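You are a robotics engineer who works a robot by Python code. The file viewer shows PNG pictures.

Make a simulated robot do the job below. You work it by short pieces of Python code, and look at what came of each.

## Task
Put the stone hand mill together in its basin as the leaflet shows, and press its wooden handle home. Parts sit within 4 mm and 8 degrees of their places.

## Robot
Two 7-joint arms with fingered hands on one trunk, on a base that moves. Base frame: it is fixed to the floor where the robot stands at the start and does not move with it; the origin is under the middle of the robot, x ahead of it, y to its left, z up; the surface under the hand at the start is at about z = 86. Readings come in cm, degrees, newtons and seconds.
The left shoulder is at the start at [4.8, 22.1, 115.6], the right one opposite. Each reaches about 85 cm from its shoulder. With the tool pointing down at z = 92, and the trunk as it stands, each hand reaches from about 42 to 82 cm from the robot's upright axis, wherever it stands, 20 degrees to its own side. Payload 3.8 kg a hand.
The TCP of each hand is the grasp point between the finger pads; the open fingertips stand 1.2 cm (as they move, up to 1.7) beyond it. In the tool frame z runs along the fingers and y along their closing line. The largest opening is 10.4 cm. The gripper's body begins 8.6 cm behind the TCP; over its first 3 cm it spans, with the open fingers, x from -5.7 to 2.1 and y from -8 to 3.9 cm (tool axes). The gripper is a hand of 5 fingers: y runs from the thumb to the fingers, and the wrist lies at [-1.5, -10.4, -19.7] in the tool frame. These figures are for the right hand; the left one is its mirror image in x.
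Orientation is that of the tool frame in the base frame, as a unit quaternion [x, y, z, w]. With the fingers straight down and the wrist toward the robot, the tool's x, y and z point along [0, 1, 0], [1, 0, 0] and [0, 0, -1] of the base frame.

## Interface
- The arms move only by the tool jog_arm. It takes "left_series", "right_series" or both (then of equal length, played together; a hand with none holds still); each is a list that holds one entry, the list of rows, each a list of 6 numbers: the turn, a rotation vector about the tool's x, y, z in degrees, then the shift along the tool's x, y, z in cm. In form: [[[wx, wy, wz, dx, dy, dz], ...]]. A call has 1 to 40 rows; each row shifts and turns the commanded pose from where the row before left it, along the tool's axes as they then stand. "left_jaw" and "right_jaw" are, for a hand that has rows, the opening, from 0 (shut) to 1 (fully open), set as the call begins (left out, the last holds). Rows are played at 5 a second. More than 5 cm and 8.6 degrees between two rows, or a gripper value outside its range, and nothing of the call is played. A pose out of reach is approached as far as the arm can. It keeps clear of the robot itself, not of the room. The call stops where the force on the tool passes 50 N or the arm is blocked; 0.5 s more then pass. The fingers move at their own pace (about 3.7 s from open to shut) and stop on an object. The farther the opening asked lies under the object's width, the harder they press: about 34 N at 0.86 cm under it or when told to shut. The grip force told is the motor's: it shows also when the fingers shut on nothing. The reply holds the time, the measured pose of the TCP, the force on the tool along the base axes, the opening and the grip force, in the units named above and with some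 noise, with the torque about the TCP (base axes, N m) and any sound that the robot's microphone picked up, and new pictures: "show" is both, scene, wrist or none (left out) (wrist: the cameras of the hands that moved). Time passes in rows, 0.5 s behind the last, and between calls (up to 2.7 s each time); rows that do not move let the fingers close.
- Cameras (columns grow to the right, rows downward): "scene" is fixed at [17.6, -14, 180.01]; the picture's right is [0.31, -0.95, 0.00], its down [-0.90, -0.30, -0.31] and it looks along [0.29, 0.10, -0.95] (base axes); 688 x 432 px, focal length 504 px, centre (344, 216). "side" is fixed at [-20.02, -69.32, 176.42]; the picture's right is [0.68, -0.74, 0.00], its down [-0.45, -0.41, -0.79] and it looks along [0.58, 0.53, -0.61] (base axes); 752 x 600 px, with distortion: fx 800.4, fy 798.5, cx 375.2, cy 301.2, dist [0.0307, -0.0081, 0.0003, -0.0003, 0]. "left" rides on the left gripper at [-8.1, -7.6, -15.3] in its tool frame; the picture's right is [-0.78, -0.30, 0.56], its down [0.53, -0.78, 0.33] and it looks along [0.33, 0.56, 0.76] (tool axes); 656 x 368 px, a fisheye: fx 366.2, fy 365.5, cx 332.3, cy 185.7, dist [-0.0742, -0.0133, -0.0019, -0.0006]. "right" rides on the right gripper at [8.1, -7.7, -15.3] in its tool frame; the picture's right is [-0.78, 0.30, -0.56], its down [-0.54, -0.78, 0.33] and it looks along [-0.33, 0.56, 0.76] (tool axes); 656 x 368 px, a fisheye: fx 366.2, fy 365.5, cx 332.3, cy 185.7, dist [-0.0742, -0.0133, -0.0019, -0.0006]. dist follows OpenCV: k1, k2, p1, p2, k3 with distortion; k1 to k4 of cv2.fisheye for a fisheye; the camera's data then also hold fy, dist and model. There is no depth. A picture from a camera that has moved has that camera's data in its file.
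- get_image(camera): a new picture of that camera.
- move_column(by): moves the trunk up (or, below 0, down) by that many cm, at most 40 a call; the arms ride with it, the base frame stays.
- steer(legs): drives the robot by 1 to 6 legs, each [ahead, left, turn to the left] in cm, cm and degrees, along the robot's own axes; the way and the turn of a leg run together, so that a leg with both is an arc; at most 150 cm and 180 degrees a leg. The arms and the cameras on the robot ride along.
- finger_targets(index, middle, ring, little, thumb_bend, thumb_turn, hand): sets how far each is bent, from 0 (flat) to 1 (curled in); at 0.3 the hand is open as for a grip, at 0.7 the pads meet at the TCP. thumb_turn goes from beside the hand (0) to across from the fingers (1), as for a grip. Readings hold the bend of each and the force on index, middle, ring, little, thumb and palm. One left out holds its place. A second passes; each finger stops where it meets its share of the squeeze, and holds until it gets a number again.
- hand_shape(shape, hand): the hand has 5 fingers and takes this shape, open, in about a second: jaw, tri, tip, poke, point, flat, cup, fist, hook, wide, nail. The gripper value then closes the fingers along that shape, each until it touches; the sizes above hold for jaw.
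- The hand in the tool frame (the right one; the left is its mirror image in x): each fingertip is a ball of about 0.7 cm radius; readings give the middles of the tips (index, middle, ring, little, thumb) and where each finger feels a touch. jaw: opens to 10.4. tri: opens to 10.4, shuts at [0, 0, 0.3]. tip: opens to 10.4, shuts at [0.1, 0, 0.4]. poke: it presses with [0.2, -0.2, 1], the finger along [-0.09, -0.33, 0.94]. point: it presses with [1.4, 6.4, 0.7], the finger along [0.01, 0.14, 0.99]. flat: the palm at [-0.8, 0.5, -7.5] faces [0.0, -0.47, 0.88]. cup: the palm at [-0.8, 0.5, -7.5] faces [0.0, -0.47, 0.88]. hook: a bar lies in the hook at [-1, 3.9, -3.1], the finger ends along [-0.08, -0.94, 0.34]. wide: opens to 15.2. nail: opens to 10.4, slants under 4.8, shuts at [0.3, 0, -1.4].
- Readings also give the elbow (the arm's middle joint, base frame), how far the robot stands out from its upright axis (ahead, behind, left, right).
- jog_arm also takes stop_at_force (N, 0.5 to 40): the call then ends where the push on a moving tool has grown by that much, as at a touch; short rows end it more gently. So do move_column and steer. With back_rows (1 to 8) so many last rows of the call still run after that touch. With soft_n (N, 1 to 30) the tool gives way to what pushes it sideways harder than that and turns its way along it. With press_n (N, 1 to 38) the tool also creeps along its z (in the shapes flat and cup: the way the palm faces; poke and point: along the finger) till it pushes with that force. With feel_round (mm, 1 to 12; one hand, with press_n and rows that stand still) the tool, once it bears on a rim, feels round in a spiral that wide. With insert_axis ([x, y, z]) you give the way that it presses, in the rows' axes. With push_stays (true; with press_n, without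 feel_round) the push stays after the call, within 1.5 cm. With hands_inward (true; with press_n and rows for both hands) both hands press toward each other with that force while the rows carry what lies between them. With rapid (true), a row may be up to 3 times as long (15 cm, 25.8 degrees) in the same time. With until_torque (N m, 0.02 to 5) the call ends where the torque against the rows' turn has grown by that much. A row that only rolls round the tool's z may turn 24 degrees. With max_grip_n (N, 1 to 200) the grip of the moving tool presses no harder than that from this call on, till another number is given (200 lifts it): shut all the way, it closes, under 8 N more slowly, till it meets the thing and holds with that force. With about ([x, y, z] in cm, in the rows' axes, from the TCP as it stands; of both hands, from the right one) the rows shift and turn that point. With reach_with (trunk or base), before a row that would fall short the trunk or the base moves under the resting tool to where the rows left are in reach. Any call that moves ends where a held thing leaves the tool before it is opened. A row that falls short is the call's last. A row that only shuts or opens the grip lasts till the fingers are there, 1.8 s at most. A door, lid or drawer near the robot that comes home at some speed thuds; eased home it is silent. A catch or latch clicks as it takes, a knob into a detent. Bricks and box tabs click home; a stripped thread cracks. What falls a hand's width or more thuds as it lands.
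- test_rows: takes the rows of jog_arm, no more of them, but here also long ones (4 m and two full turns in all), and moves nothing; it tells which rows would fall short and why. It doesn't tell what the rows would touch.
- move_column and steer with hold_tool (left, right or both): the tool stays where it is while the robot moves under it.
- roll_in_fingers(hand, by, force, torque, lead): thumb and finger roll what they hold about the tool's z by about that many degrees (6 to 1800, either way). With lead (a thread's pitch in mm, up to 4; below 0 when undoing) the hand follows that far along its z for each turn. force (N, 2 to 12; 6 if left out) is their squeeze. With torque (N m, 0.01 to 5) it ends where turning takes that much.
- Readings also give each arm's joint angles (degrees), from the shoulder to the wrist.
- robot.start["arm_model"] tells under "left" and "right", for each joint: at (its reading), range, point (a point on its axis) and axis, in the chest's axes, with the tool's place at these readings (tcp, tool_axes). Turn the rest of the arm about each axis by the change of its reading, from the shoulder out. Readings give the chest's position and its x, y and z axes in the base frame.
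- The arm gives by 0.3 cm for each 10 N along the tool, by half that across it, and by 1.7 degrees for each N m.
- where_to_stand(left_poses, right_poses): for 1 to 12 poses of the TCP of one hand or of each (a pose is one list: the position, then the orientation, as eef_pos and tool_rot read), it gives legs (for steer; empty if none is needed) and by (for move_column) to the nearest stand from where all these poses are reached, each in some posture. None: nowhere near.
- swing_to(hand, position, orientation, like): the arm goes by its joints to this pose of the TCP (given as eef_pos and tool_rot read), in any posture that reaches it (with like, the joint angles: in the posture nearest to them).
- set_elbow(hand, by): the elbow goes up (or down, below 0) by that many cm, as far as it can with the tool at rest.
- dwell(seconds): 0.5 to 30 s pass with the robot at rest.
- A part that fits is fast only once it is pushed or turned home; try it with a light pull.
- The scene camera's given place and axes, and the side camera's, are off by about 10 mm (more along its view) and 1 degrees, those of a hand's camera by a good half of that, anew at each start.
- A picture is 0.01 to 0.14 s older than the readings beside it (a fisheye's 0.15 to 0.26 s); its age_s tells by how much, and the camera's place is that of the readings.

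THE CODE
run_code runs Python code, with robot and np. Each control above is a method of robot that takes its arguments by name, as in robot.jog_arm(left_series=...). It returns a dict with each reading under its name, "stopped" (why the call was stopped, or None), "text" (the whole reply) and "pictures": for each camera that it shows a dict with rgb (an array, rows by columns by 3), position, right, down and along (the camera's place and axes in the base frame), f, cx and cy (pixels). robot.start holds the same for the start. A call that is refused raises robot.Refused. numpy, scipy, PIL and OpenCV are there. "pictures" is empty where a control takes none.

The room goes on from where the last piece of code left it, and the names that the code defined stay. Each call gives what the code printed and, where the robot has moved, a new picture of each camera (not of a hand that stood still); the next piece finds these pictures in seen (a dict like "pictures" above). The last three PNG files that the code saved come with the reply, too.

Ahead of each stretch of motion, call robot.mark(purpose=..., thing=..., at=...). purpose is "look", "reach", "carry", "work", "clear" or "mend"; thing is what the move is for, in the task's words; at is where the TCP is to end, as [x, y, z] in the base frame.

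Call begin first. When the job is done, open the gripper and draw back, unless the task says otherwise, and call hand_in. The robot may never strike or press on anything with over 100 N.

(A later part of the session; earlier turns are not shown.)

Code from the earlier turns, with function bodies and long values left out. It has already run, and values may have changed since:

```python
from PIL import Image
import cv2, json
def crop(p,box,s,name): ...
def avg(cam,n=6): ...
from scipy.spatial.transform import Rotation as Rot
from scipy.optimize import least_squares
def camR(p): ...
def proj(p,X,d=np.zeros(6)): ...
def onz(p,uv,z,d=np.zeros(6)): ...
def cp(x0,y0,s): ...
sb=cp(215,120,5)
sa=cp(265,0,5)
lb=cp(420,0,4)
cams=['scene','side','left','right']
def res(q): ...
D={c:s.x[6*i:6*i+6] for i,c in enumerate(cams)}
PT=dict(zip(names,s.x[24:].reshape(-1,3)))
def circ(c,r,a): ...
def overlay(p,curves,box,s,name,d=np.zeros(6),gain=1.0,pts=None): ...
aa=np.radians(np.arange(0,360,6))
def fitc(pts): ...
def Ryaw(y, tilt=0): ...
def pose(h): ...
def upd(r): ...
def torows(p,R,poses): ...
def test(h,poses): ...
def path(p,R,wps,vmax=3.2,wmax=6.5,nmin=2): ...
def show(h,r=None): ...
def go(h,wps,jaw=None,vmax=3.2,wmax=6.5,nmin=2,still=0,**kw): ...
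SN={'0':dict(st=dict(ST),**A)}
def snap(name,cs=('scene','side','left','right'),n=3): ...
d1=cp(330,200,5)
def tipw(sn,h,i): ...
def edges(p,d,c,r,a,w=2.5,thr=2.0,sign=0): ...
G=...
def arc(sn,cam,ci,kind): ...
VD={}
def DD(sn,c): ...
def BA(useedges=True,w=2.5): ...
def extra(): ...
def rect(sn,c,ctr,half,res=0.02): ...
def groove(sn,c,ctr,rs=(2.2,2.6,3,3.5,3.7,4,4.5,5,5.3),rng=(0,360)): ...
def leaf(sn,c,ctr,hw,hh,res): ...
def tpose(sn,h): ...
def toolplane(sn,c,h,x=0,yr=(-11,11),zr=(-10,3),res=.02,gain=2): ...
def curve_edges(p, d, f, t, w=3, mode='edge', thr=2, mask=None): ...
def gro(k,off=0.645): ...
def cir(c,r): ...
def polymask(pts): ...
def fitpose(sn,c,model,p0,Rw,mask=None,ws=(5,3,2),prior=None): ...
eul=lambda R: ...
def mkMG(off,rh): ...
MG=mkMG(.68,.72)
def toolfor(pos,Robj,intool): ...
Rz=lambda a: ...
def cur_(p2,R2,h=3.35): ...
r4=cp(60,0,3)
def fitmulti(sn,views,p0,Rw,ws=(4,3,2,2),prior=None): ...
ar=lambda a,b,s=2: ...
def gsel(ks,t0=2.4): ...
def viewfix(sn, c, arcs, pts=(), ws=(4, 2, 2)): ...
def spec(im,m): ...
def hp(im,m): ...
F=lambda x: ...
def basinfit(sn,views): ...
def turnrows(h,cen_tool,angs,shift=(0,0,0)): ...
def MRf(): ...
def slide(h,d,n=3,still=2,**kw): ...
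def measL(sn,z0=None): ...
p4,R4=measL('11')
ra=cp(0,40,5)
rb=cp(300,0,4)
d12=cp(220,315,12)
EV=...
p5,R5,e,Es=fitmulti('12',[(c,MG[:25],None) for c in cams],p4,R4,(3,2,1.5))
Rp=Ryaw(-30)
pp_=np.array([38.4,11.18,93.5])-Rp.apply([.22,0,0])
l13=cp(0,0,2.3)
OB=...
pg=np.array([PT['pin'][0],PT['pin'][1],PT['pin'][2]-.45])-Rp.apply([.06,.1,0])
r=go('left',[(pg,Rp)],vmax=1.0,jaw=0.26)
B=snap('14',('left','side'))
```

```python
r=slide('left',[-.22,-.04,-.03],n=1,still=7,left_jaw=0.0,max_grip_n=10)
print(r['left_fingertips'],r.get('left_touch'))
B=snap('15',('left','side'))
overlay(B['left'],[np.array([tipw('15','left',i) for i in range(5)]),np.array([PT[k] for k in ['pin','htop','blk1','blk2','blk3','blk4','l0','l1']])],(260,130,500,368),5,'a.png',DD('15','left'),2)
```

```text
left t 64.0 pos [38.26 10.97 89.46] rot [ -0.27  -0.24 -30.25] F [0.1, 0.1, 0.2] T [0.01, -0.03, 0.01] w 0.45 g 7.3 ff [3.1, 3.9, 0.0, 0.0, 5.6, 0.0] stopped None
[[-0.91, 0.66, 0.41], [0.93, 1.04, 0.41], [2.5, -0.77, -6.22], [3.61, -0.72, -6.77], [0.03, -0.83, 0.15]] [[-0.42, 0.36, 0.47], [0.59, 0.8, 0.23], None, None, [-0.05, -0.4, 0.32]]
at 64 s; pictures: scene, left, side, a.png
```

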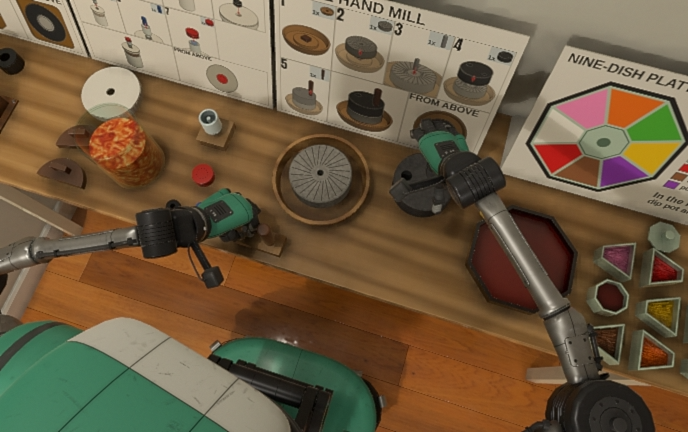

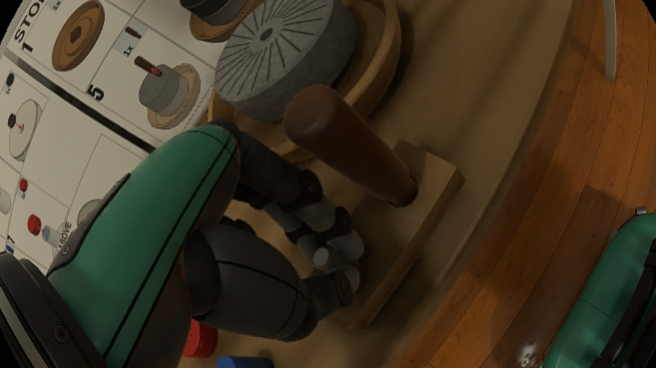

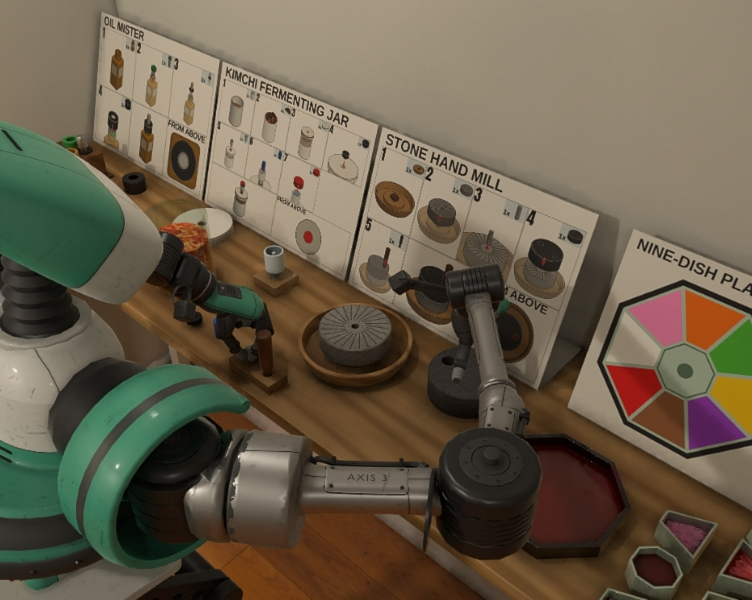

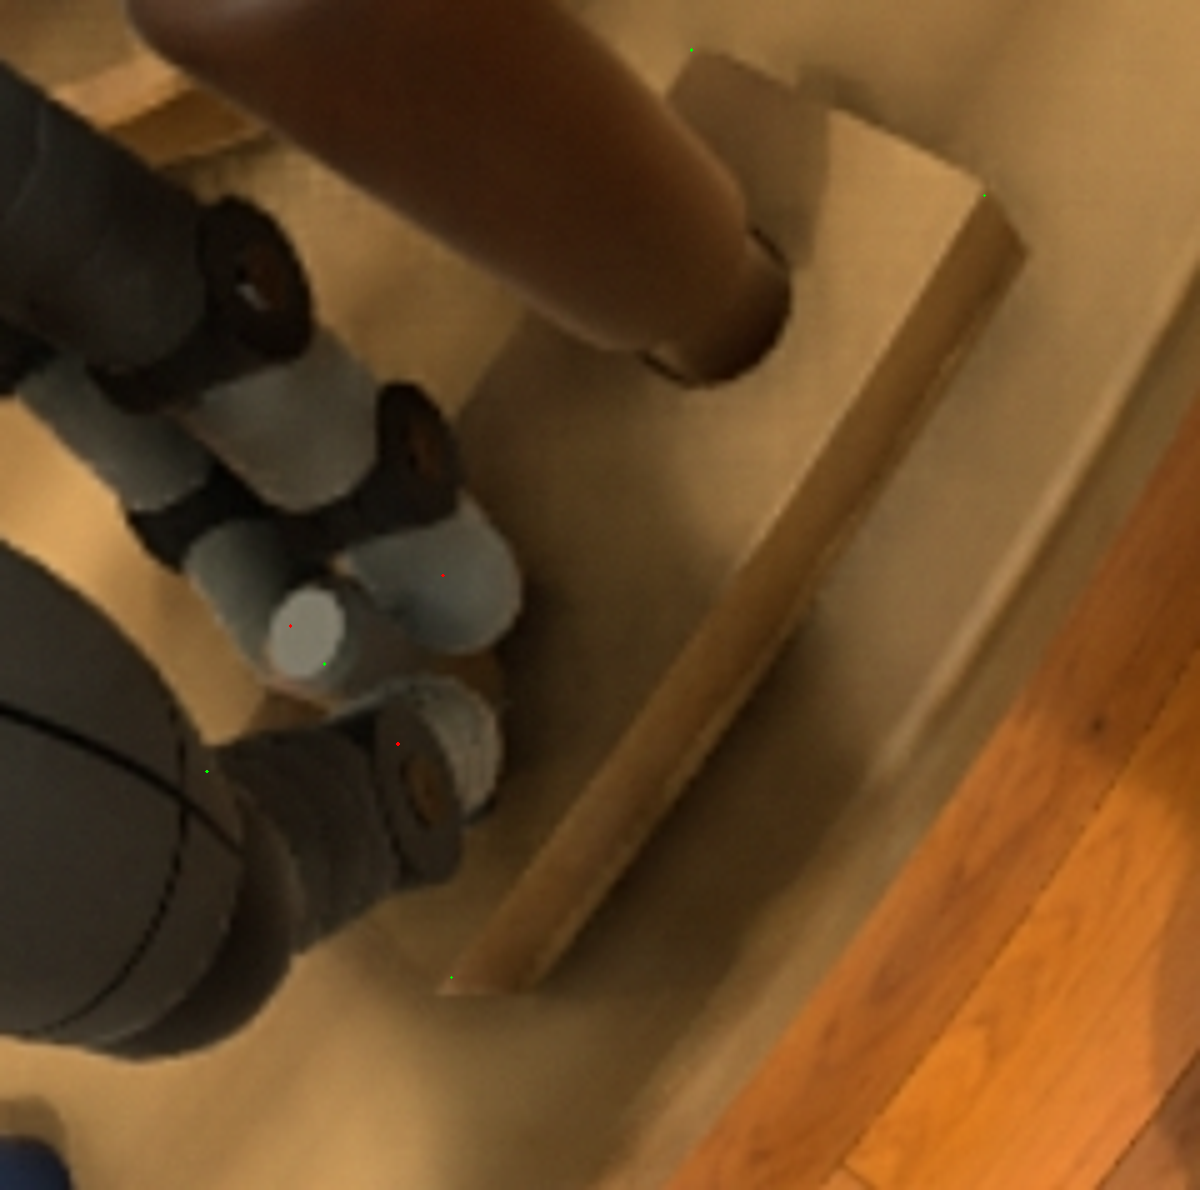

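```python
robot.mark(purpose='carry',thing='pivot pin',at=[53.0,0.8,93.4])
p,R=pose('left')
r=go('left',[(p+[0,0,3.2],R)],vmax=.8)
print(r['left_fingertips'],r.get('left_touch'))
B=snap('16',('left','side','scene'))
overlay(B['left'],[np.array([tipw('16','left',i) for i in range(5)]),np.array([PT[k] for k in ['pin','htop','blk1','blk2','blk3','blk4','l0','l1']])],(260,130,500,368),5,'a.png',DD('16','left'),2)
overlay(B['side'],[np.array([tipw('16','left',i) for i in range(5)])],(200,300,300,400),9,'b.png',DD('16','side'),2)
```

```text
left t 65.7 pos [38.2  11.09 92.7 ] rot [ -0.27  -0.24 -30.25] F [-0.5, 0.3, -0.1] T [-0.01, -0.01, -0.02] w 0.41 g 9.9 ff [3.4, 6.8, 0.0, 0.0, 7.5, 0.0] stopped None
[[-0.93, 0.5, 0.29], [0.86, 1.04, 0.47], [2.48, -0.42, -6.51], [3.78, -0.63, -6.96], [0.03, -0.83, 0.15]] [[-0.4, 0.38, 0.48], [0.59, 0.73, 0.29], None, None, [0.11, -0.33, 0.34]]
at 66 s; pictures: scene, left, side, a.png, b.png
```

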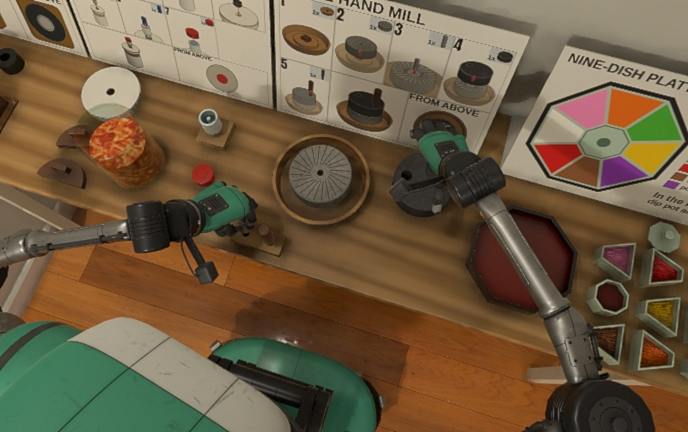

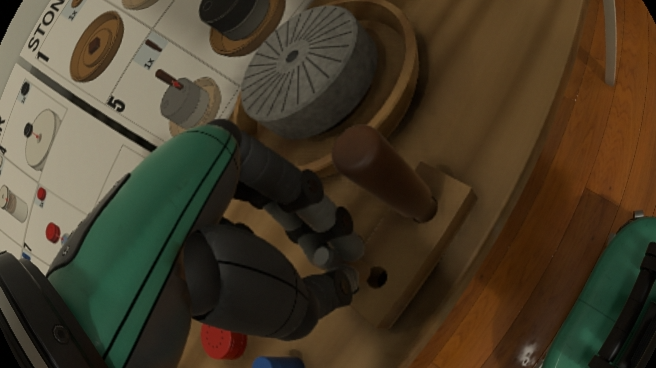

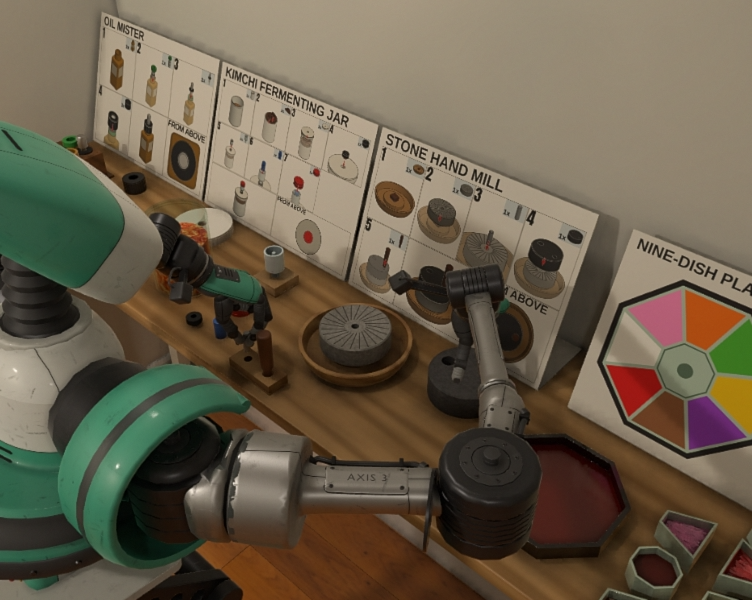

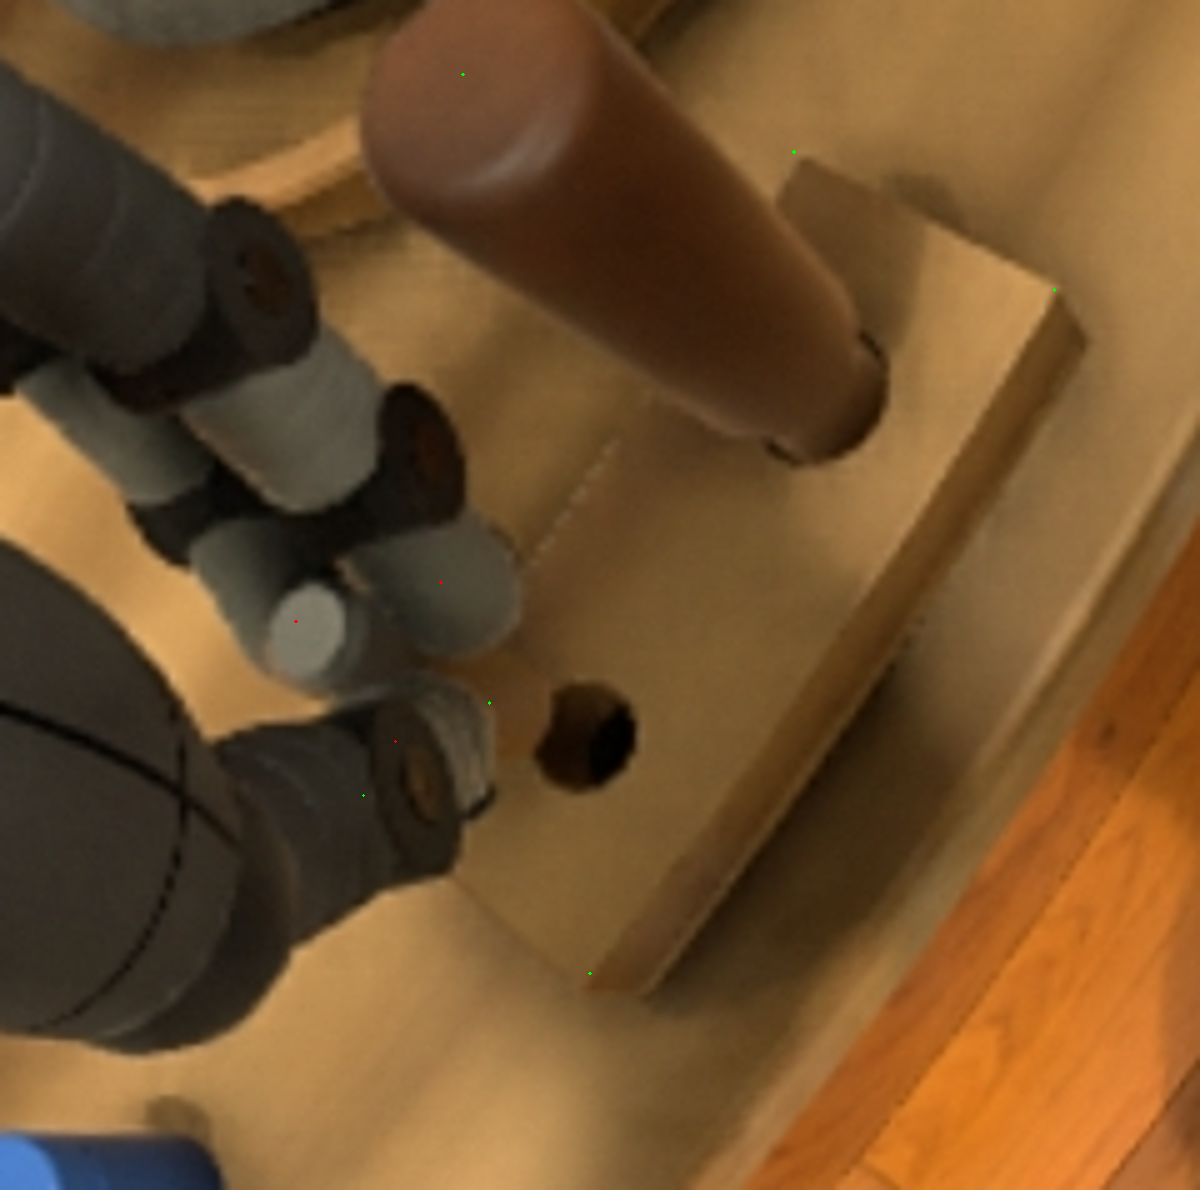

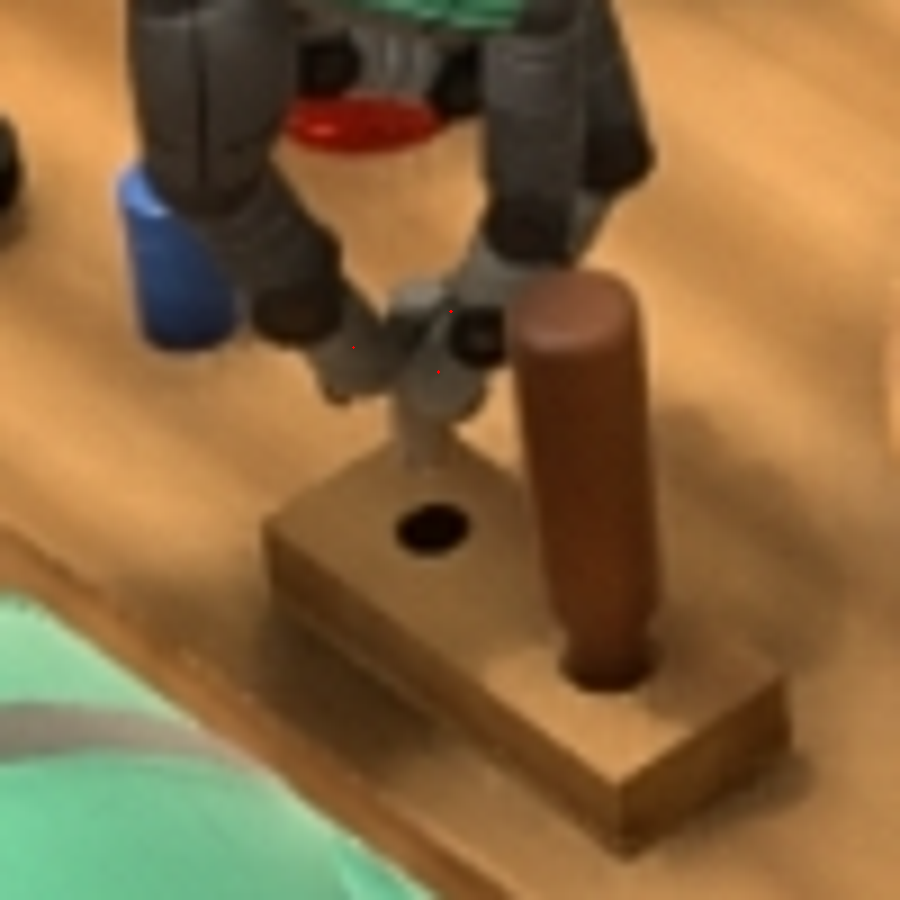

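```python
p,R=pose('left')
ph=np.array([PT['H'][0],PT['H'][1],95.9])-Rp.apply([.05,.05,0])
r=go('left',[([40.5,10.4,96.2],Rp),([46.5,5.8,97.4],Rp),(ph,Rp)],vmax=2.6)
print(r['left_fingertips'],r.get('left_touch'))
B=snap('17',n=4)
def around(sn,c,X,hw,s,name,curves=(),gain=1.8):
    u=proj(SN[sn][c],X,DD(sn,c))[0];x0,y0=int(u[0])-hw,int(u[1])-hw
    print(c,'crop',x0,y0,s);return overlay(SN[sn][c],list(curves),(x0,y0,x0+2*hw,y0+2*hw),s,name,DD(sn,c),gain)
tp,tR=tpose('17','left')
cv_=[circ(PT['H'],.72,ar(0,360,30)),tp+tR.apply([[.05,.2,-.45],[.05,.05,3.3]])]
around('17','left',PT['H']+[0,0,1.5],70,8,'a.png',cv_,2);around('17','right',PT['H']+[0,0,1.5],50,10,'b.png',cv_,2);around('17','side',PT['H']+[0,0,1.5],30,16,'c.png',cv_,2);
```

```text
left t 68.3 pos [53.11  0.52 95.64] rot [ -0.04   0.16 -30.35] F [1.1, -0.5, 0.3] T [0.01, 0.02, 0.03] w 0.35 g 10.3 ff [3.1, 8.0, 0.0, 0.1, 8.3, 0.0] stopped None
[[-0.93, 0.5, 0.29], [0.91, 1.03, 0.46], [2.48, -0.42, -6.51], [3.78, -0.63, -6.96], [0.01, -0.77, 0.26]] [[-0.37, 0.4, 0.27], [0.58, 0.69, 0.32], None, None, [0.09, -0.3, 0.29]]
left crop 284 205 8
right crop 52 -27 10
side crop 325 288 16
at 68 s; pictures: scene, left, side, a.png, b.png, c.png
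```

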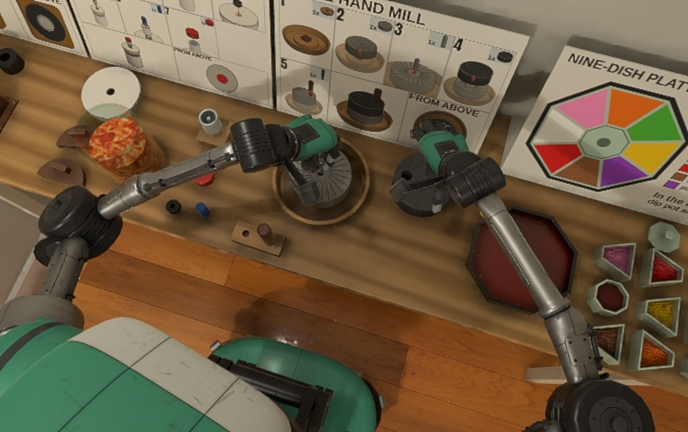

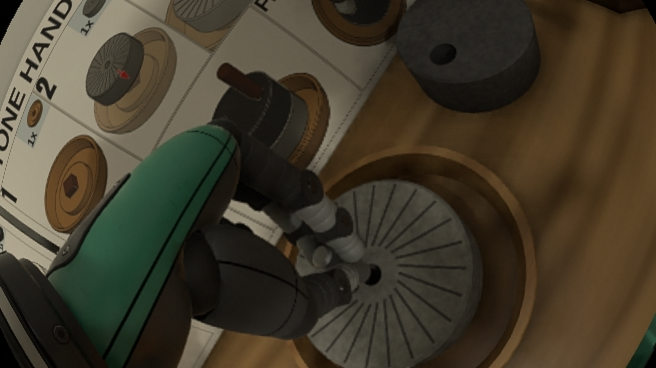

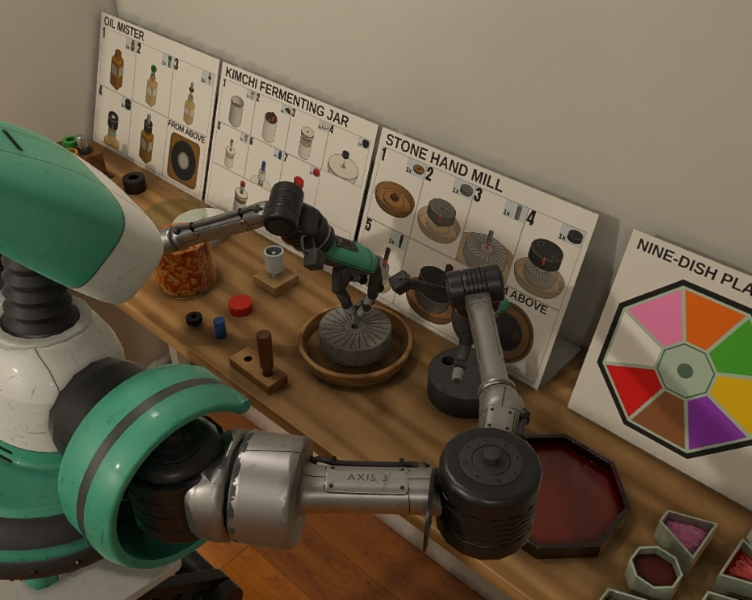

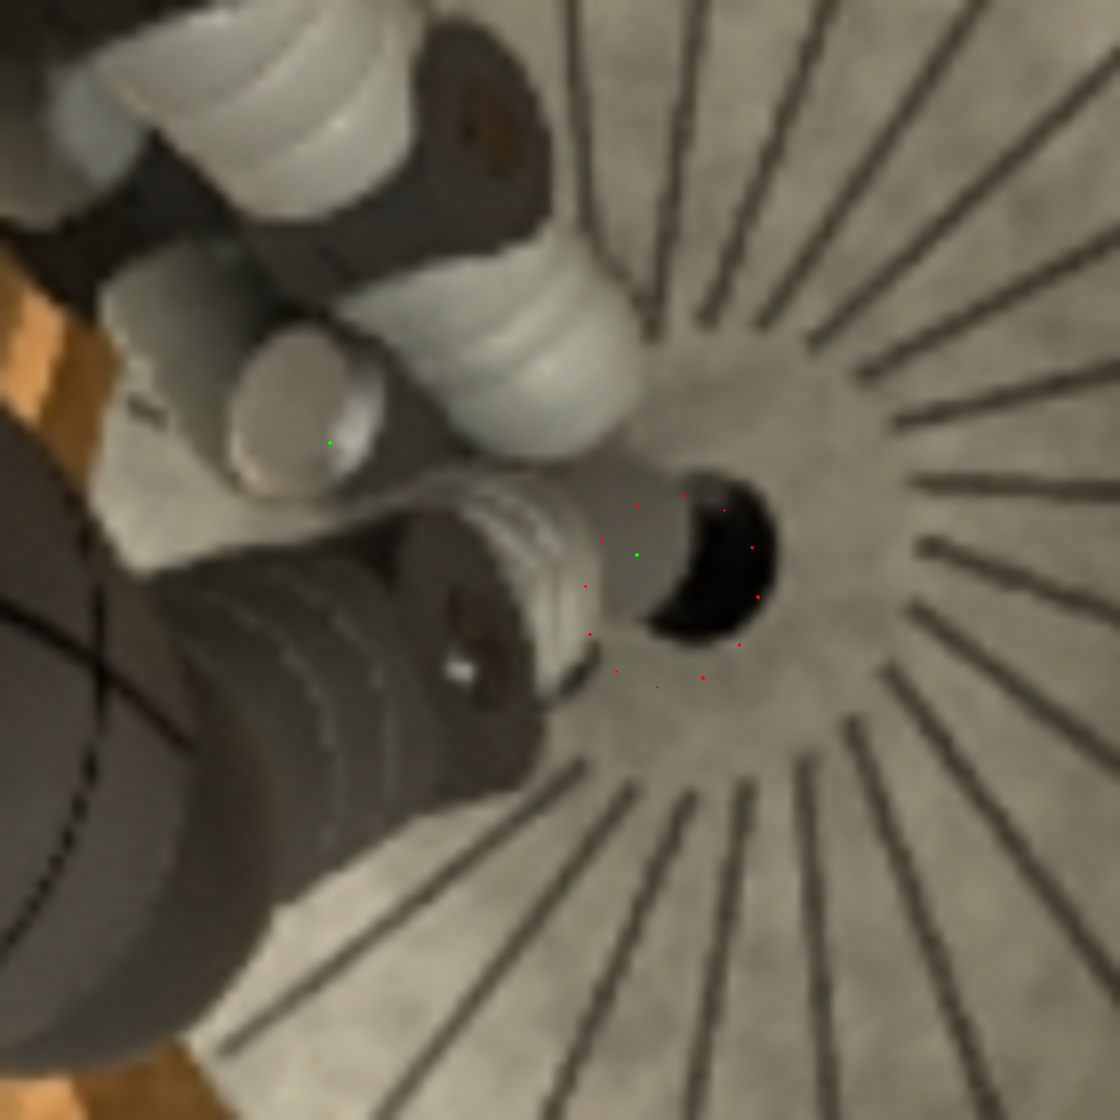

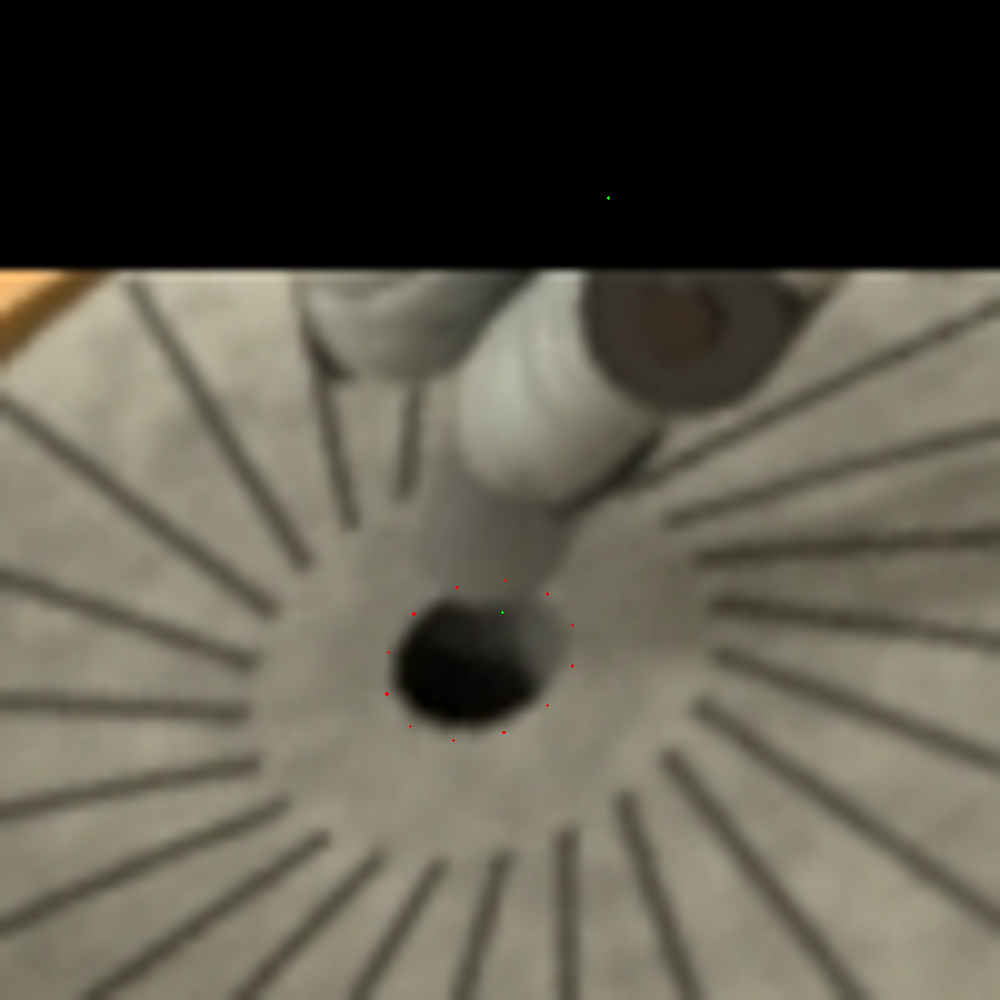

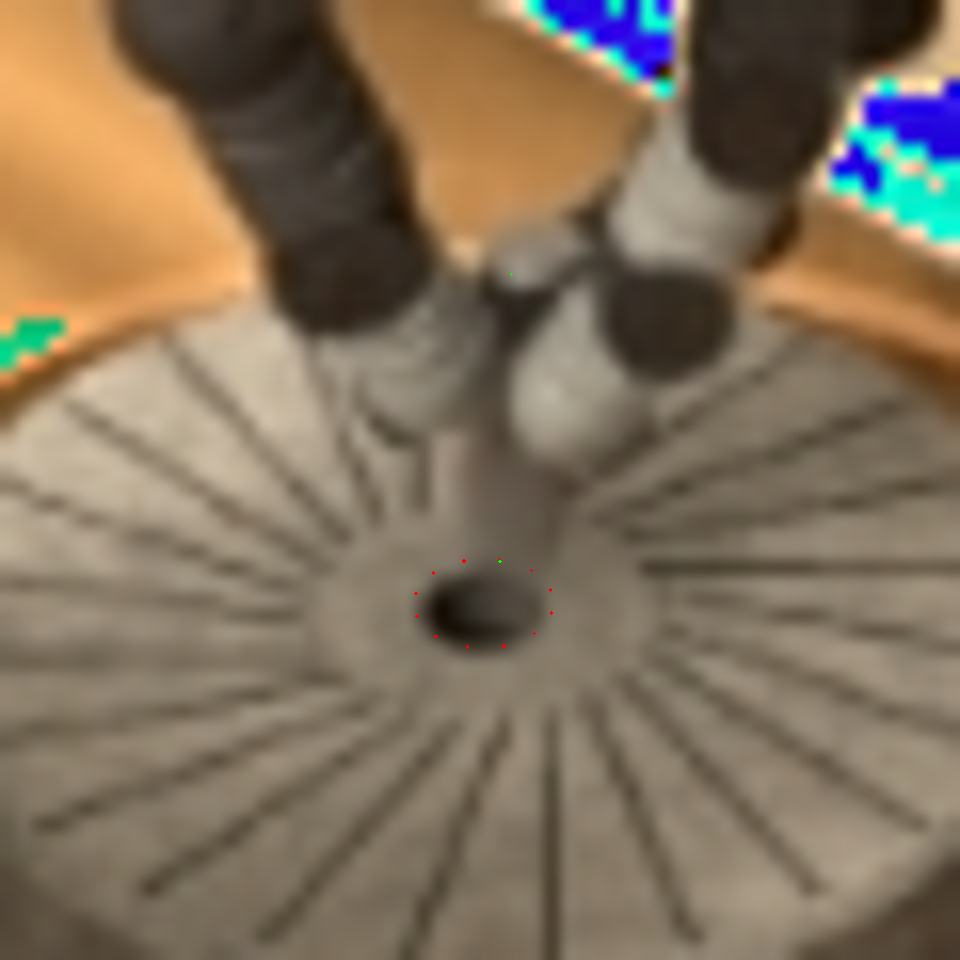

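```python
def viewstone(sn,c,ps,Rs,mask=None,init=None,ws=(4,3,2)):
    p=SN[sn][c];v=np.zeros(6);sg=np.array([.1,.1,.1,.15,.15,.15])
    if init is not None: v=least_squares(lambda v:np.r_[(proj(p,ps,D[c]+v)[0]-init)/.3,v/sg],v).x
    for w in ws:
        E=[(f,curve_edges(p,D[c]+v,lambda t:Rs.apply(f(t))+ps,t,w,mode,mask=mask)) for f,t,mode in MG[:24]];E=[e for e in E if len(e[1])]
        X=Rs.apply(np.vstack([f(e[:,0]) for f,e in E]))+ps;Ee=np.vstack([e for f,e in E])
        v=least_squares(lambda v:np.r_[((proj(p,X,D[c]+v)-Ee[:,1:3])*Ee[:,3:5]).sum(1)/.7,v/sg],v,loss='soft_l1').x
    VD[(sn,c)]=v;return v
ps=PT['H'].copy()
cL=cp(284,205,8);cR=cp(52,-27,10);cS=cp(325,288,16)
print(viewstone('17','left',ps,R5,init=cL(694,556)),viewstone('17','right',ps,R5),viewstone('17','side',ps,R5,ws=(2,1.5)))
def tri(sn,o):
    s=least_squares(lambda X:np.concatenate([proj(SN[sn][c],X,DD(sn,c))[0]-uv for c,uv in o.items()]),[50,0,92]);return s.x,s.fun
bot,e=tri('17',dict(left=cL(617,540),right=cR(495,540),side=cS(513,535)));print(bot,e)
top,e=tri('17',dict(left=cL(288,408),side=cS(532,252)));print(top,e,ps)
d=(top-bot);print(np.linalg.norm(d),np.degrees(d[:2]/d[2]))
cv_=[circ(ps,.72,ar(0,360,30)),circ(bot,.6,ar(0,360,20)),circ((bot+top)/2,.6,ar(0,360,20)),circ(top,.45,ar(0,360,20))]
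ims=[around('17','left',PT['H']+[0,0,1.5],60,5,'t.png',cv_,2.),around('17','right',PT['H']+[0,0,1.],30,10,'t.png',cv_,2.),around('17','side',PT['H']+[0,0,1.5],20,15,'t.png',cv_,2.)]
Image.fromarray(np.hstack([np.array(i) for i in ims])).save('t.png')
```

```text
[-0.2   0.17  0.01 -0.19  0.02  0.18] [ 0.02  0.    0.03 -0.14 -0.14  0.12] [-0.01 -0.01  0.    0.03  0.01  0.08]
[53.17  0.76 92.79] [ 0.29 -0.21  0.65  0.17 -1.89 -0.53]
[53.96  0.82 95.86] [-0.07 -0.08 -0.24  0.23] [53.12  0.73 91.7 ]
3.1727533922405566 [14.68  1.13]
left crop 298 211 5
right crop 71 -2 10
side crop 335 299 15
at 68 s; pictures: t.png
```

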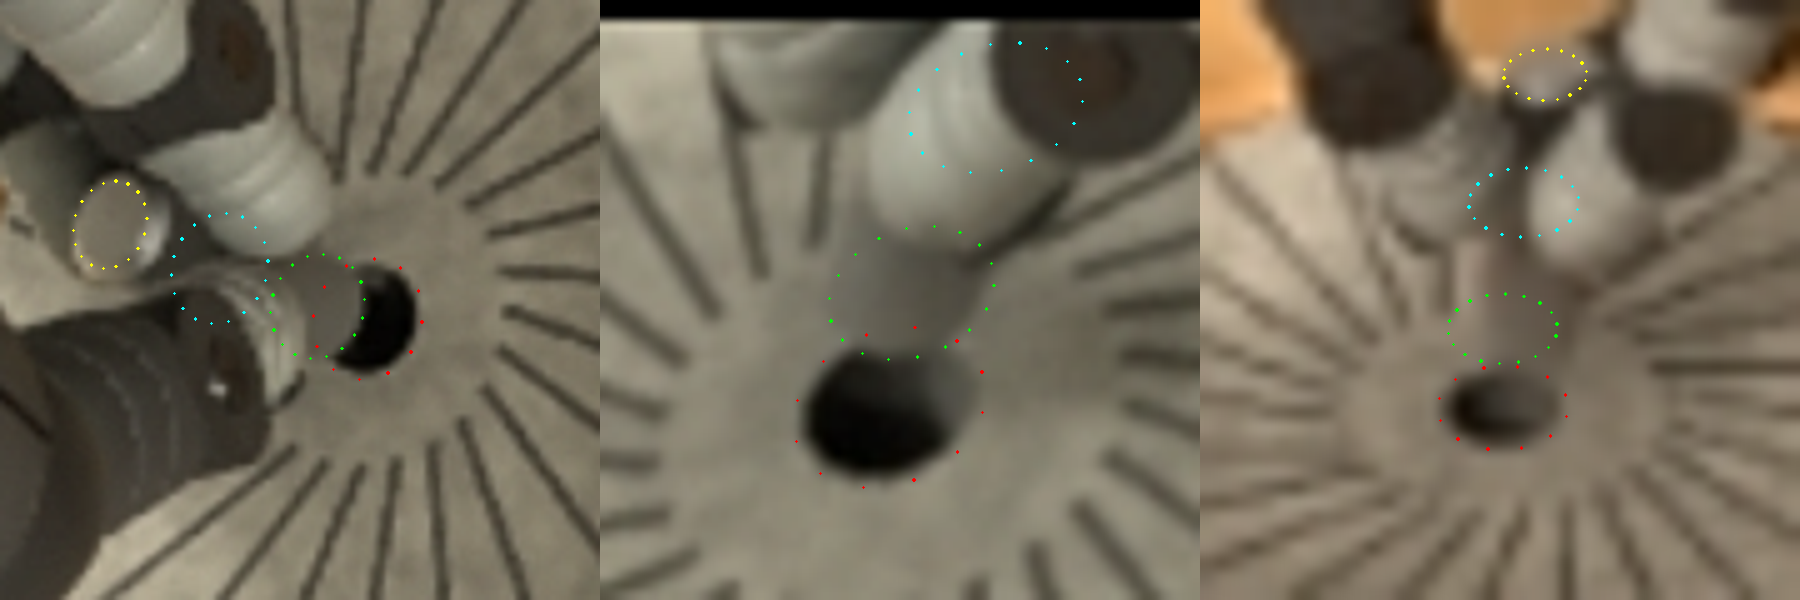

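```python
LP=np.array([PT[k] for k in ['l0','l1','l2','l3','a2','a3','a4','x1']]);m=LP.mean(0);n=np.linalg.svd(LP-m)[2][2]
ex=np.cross(n,[0,0,1]);ex/=np.linalg.norm(ex);ex*=-np.sign(ex[1]);ey=np.cross(n,ex);ey*=-np.sign(ey[2])
Image.fromarray(np.clip(leaf('12','right',PT['a3'],6,6,.012)*1.6,0,255).astype(np.uint8)).save('a.png')
Image.fromarray(np.clip(leaf('4','right',(PT['l1']+PT['l2'])/2-6.3*ey,7,7,.014)*1.7,0,255).astype(np.uint8)).save('b.png')
def truetool(sn,h):
    tp,tR=tpose(sn,h);p=SN[sn][h];R=camR(p)
    def cam(d):return np.array(p['position'])+R@d[:3],R@Rot.from_rotvec(np.radians(d[3:])).as_matrix()
    C0,R0_=cam(D[h]);C1,R1_=cam(DD(sn,h));dR=R1_@R0_.T
    return C1+dR@(tp-C0),Rot.from_matrix(dR)*tR
tp,tR=truetool('17','left');print(tp,'contact centre',tp+tR.apply([.19,.27,.3]))
for z in [95.8,96,96.2,96.4]:print(z,onz(B['left'],cL(288,408),z,DD('17','left')),onz(B['side'],cS(532,252),z,DD('17','side')))
for z in [92.5,92.7,92.9]:print(z,onz(B['left'],cL(617,540),z,DD('17','left')),onz(B['right'],cR(495,540),z,DD('17','right')),onz(B['side'],cS(513,535),z,DD('17','side')))
def stretch(sn,c,box,s):
    a=SN[sn][c]['rgb'][box[1]:box[3],box[0]:box[2]].astype(float);lo,hi=np.percentile(a,[8,99])
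    return cv2.resize(np.clip((a-lo)/(hi-lo)*255,0,255).astype(np.uint8),None,fx=s,fy=s,interpolation=cv2.INTER_CUBIC)
Image.fromarray(np.hstack([stretch('14','left',(312,245,352,285),14),stretch('16','left',(302,237,342,277),14),stretch('17','left',(302,237,342,277),14)])).save('c.png')
```

```text
[53.15  0.82 95.68] contact centre [53.47  0.85 95.38]
95.8 [53.99  0.84 95.8 ] [54.08  0.89 95.8 ]
96 [53.85  0.79 96.  ] [53.9   0.72 96.  ]
96.2 [53.7   0.75 96.2 ] [53.72  0.54 96.2 ]
96.4 [53.56  0.7  96.4 ] [53.53  0.37 96.4 ]
92.5 [53.34  0.84 92.5 ] [53.23  1.05 92.5 ] [53.53  0.68 92.5 ]
92.7 [53.23  0.8  92.7 ] [53.16  0.88 92.7 ] [53.35  0.51 92.7 ]
92.9 [53.11  0.76 92.9 ] [53.09  0.7  92.9 ] [53.18  0.35 92.9 ]
at 68 s; pictures: a.png, b.png, c.png
```

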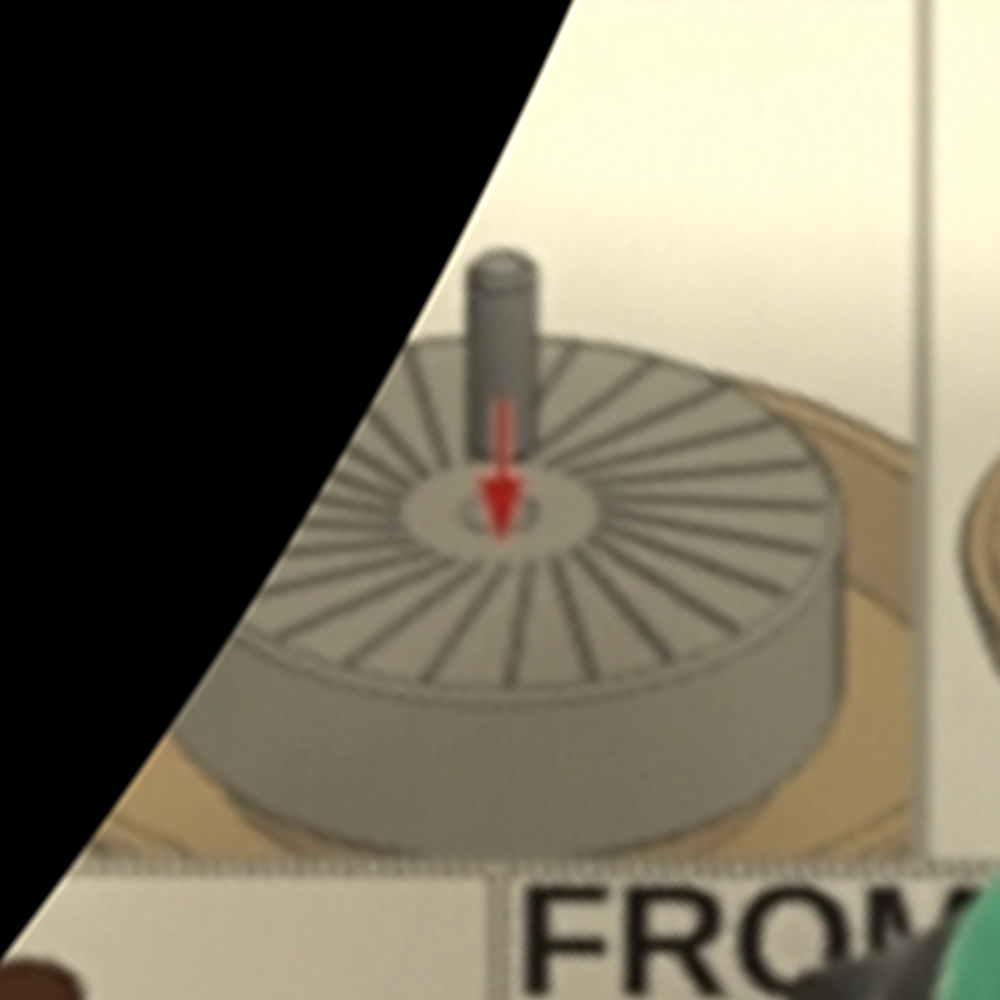

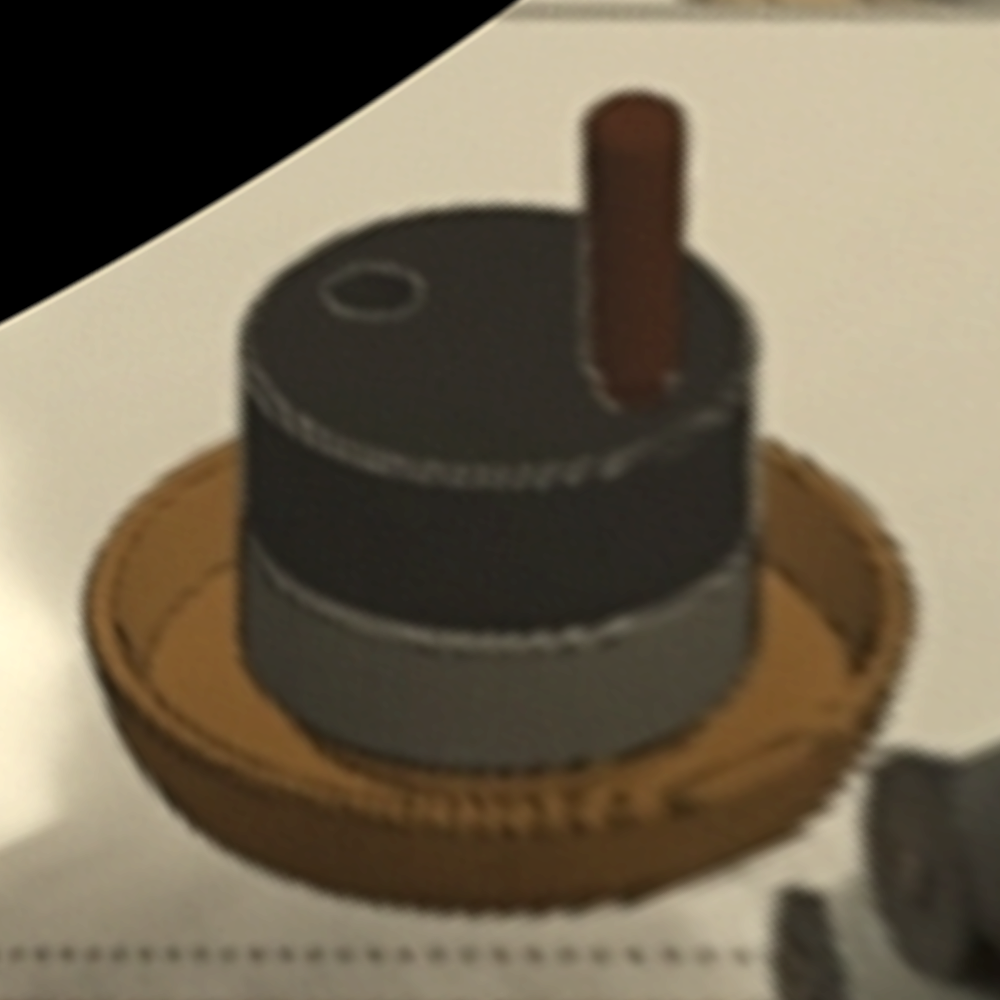

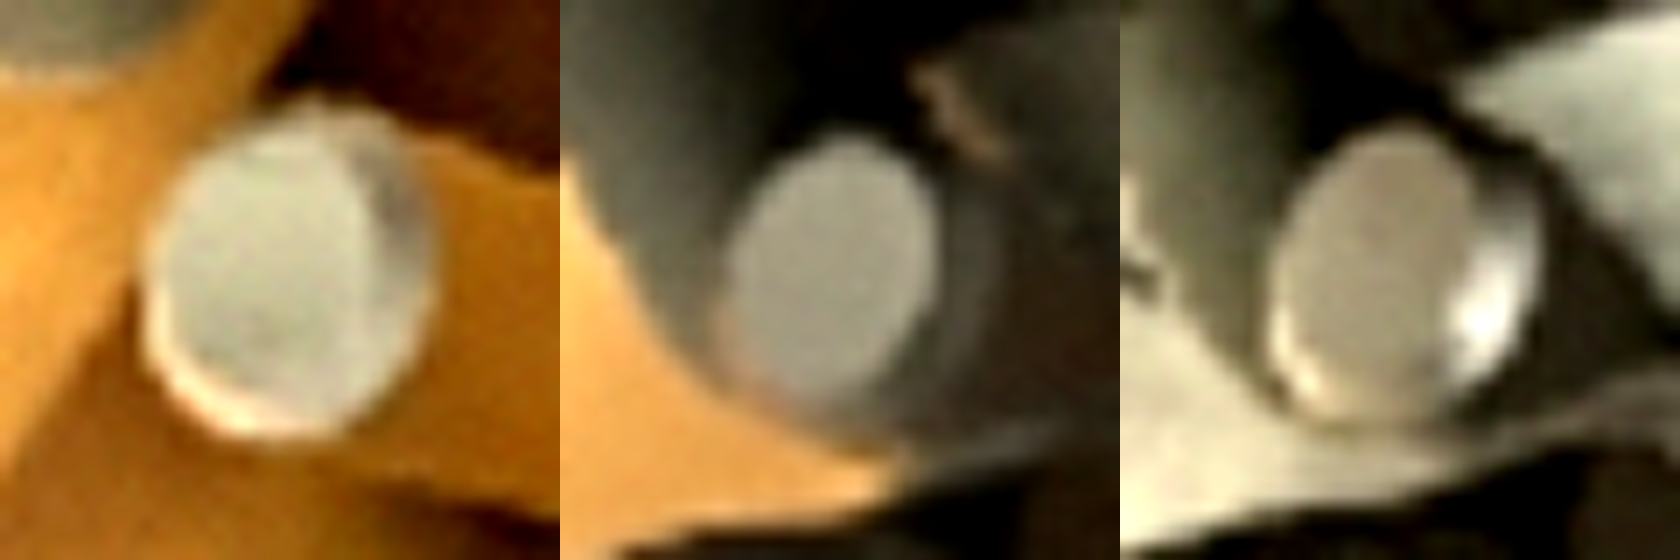

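```python
def relmove(h,sn,pt,newpt,dR):
    # move so that the (camera-measured) point pt goes to newpt, turning by dR ; returns pose in reported coordinates
    tp,tR=truetool(sn,h);p,R=pose(h)
    return p+(np.array(newpt)+dR.apply(tp-pt)-tp),dR*R
bot=np.array([53.2,.8,92.72]);dR=Rot.from_euler('y',-8,degrees=True)
w=relmove('left','17',bot,[ps[0],ps[1],92.2],dR)
r=go('left',[w],vmax=.5,wmax=2.5)
B=snap('18',('left','right','side'),4)
for c in ['left','right','side']:VD[('18',c)]=VD[('17',c)]
print(viewstone('18','left',ps,R5,init=proj(B['left'],ps,DD('18','left'))[0]),viewstone('18','right',ps,R5))
tp,tR=truetool('17','left');bt=tR.inv().apply(bot-tp);tt=tR.inv().apply(np.array([53.75,.76,96.13])-tp)
tp,tR=truetool('18','left');b2=tp+tR.apply(bt);t2=tp+tR.apply(tt);print(b2,t2)
cv_=[circ(ps,.68,ar(0,360,30)),circ(b2,.6,ar(0,360,20)),circ(t2,.45,ar(0,360,20))]
ims=[around('18','left',PT['H']+[0,0,1.5],60,5,'t.png',cv_,2.),around('18','right',PT['H']+[0,0,1.],30,10,'t.png',cv_,2.),around('18','side',PT['H']+[0,0,1.5],20,15,'t.png',cv_,2.)]
Image.fromarray(np.hstack([np.array(i) for i in ims])).save('t.png')
```

```text
left t 69.8 pos [52.6   0.68 95.24] rot [  4.19  -6.77 -30.33] F [-0.1, -0.6, 0.1] T [0.0, 0.01, 0.02] w 0.36 g 10.1 ff [3.2, 8.1, 0.0, 0.0, 8.3, 0.0] stopped None
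[-0.17 -0.2   0.03 -0.15  0.21  0.05] [-0.01  0.    0.02 -0.12 -0.11  0.16]
[53.19  0.58 92.43] [53.27  0.54 95.89]
left crop 292 211 5
right crop 71 -2 10
side crop 335 299 15
at 70 s; pictures: scene, left, side, t.png
```

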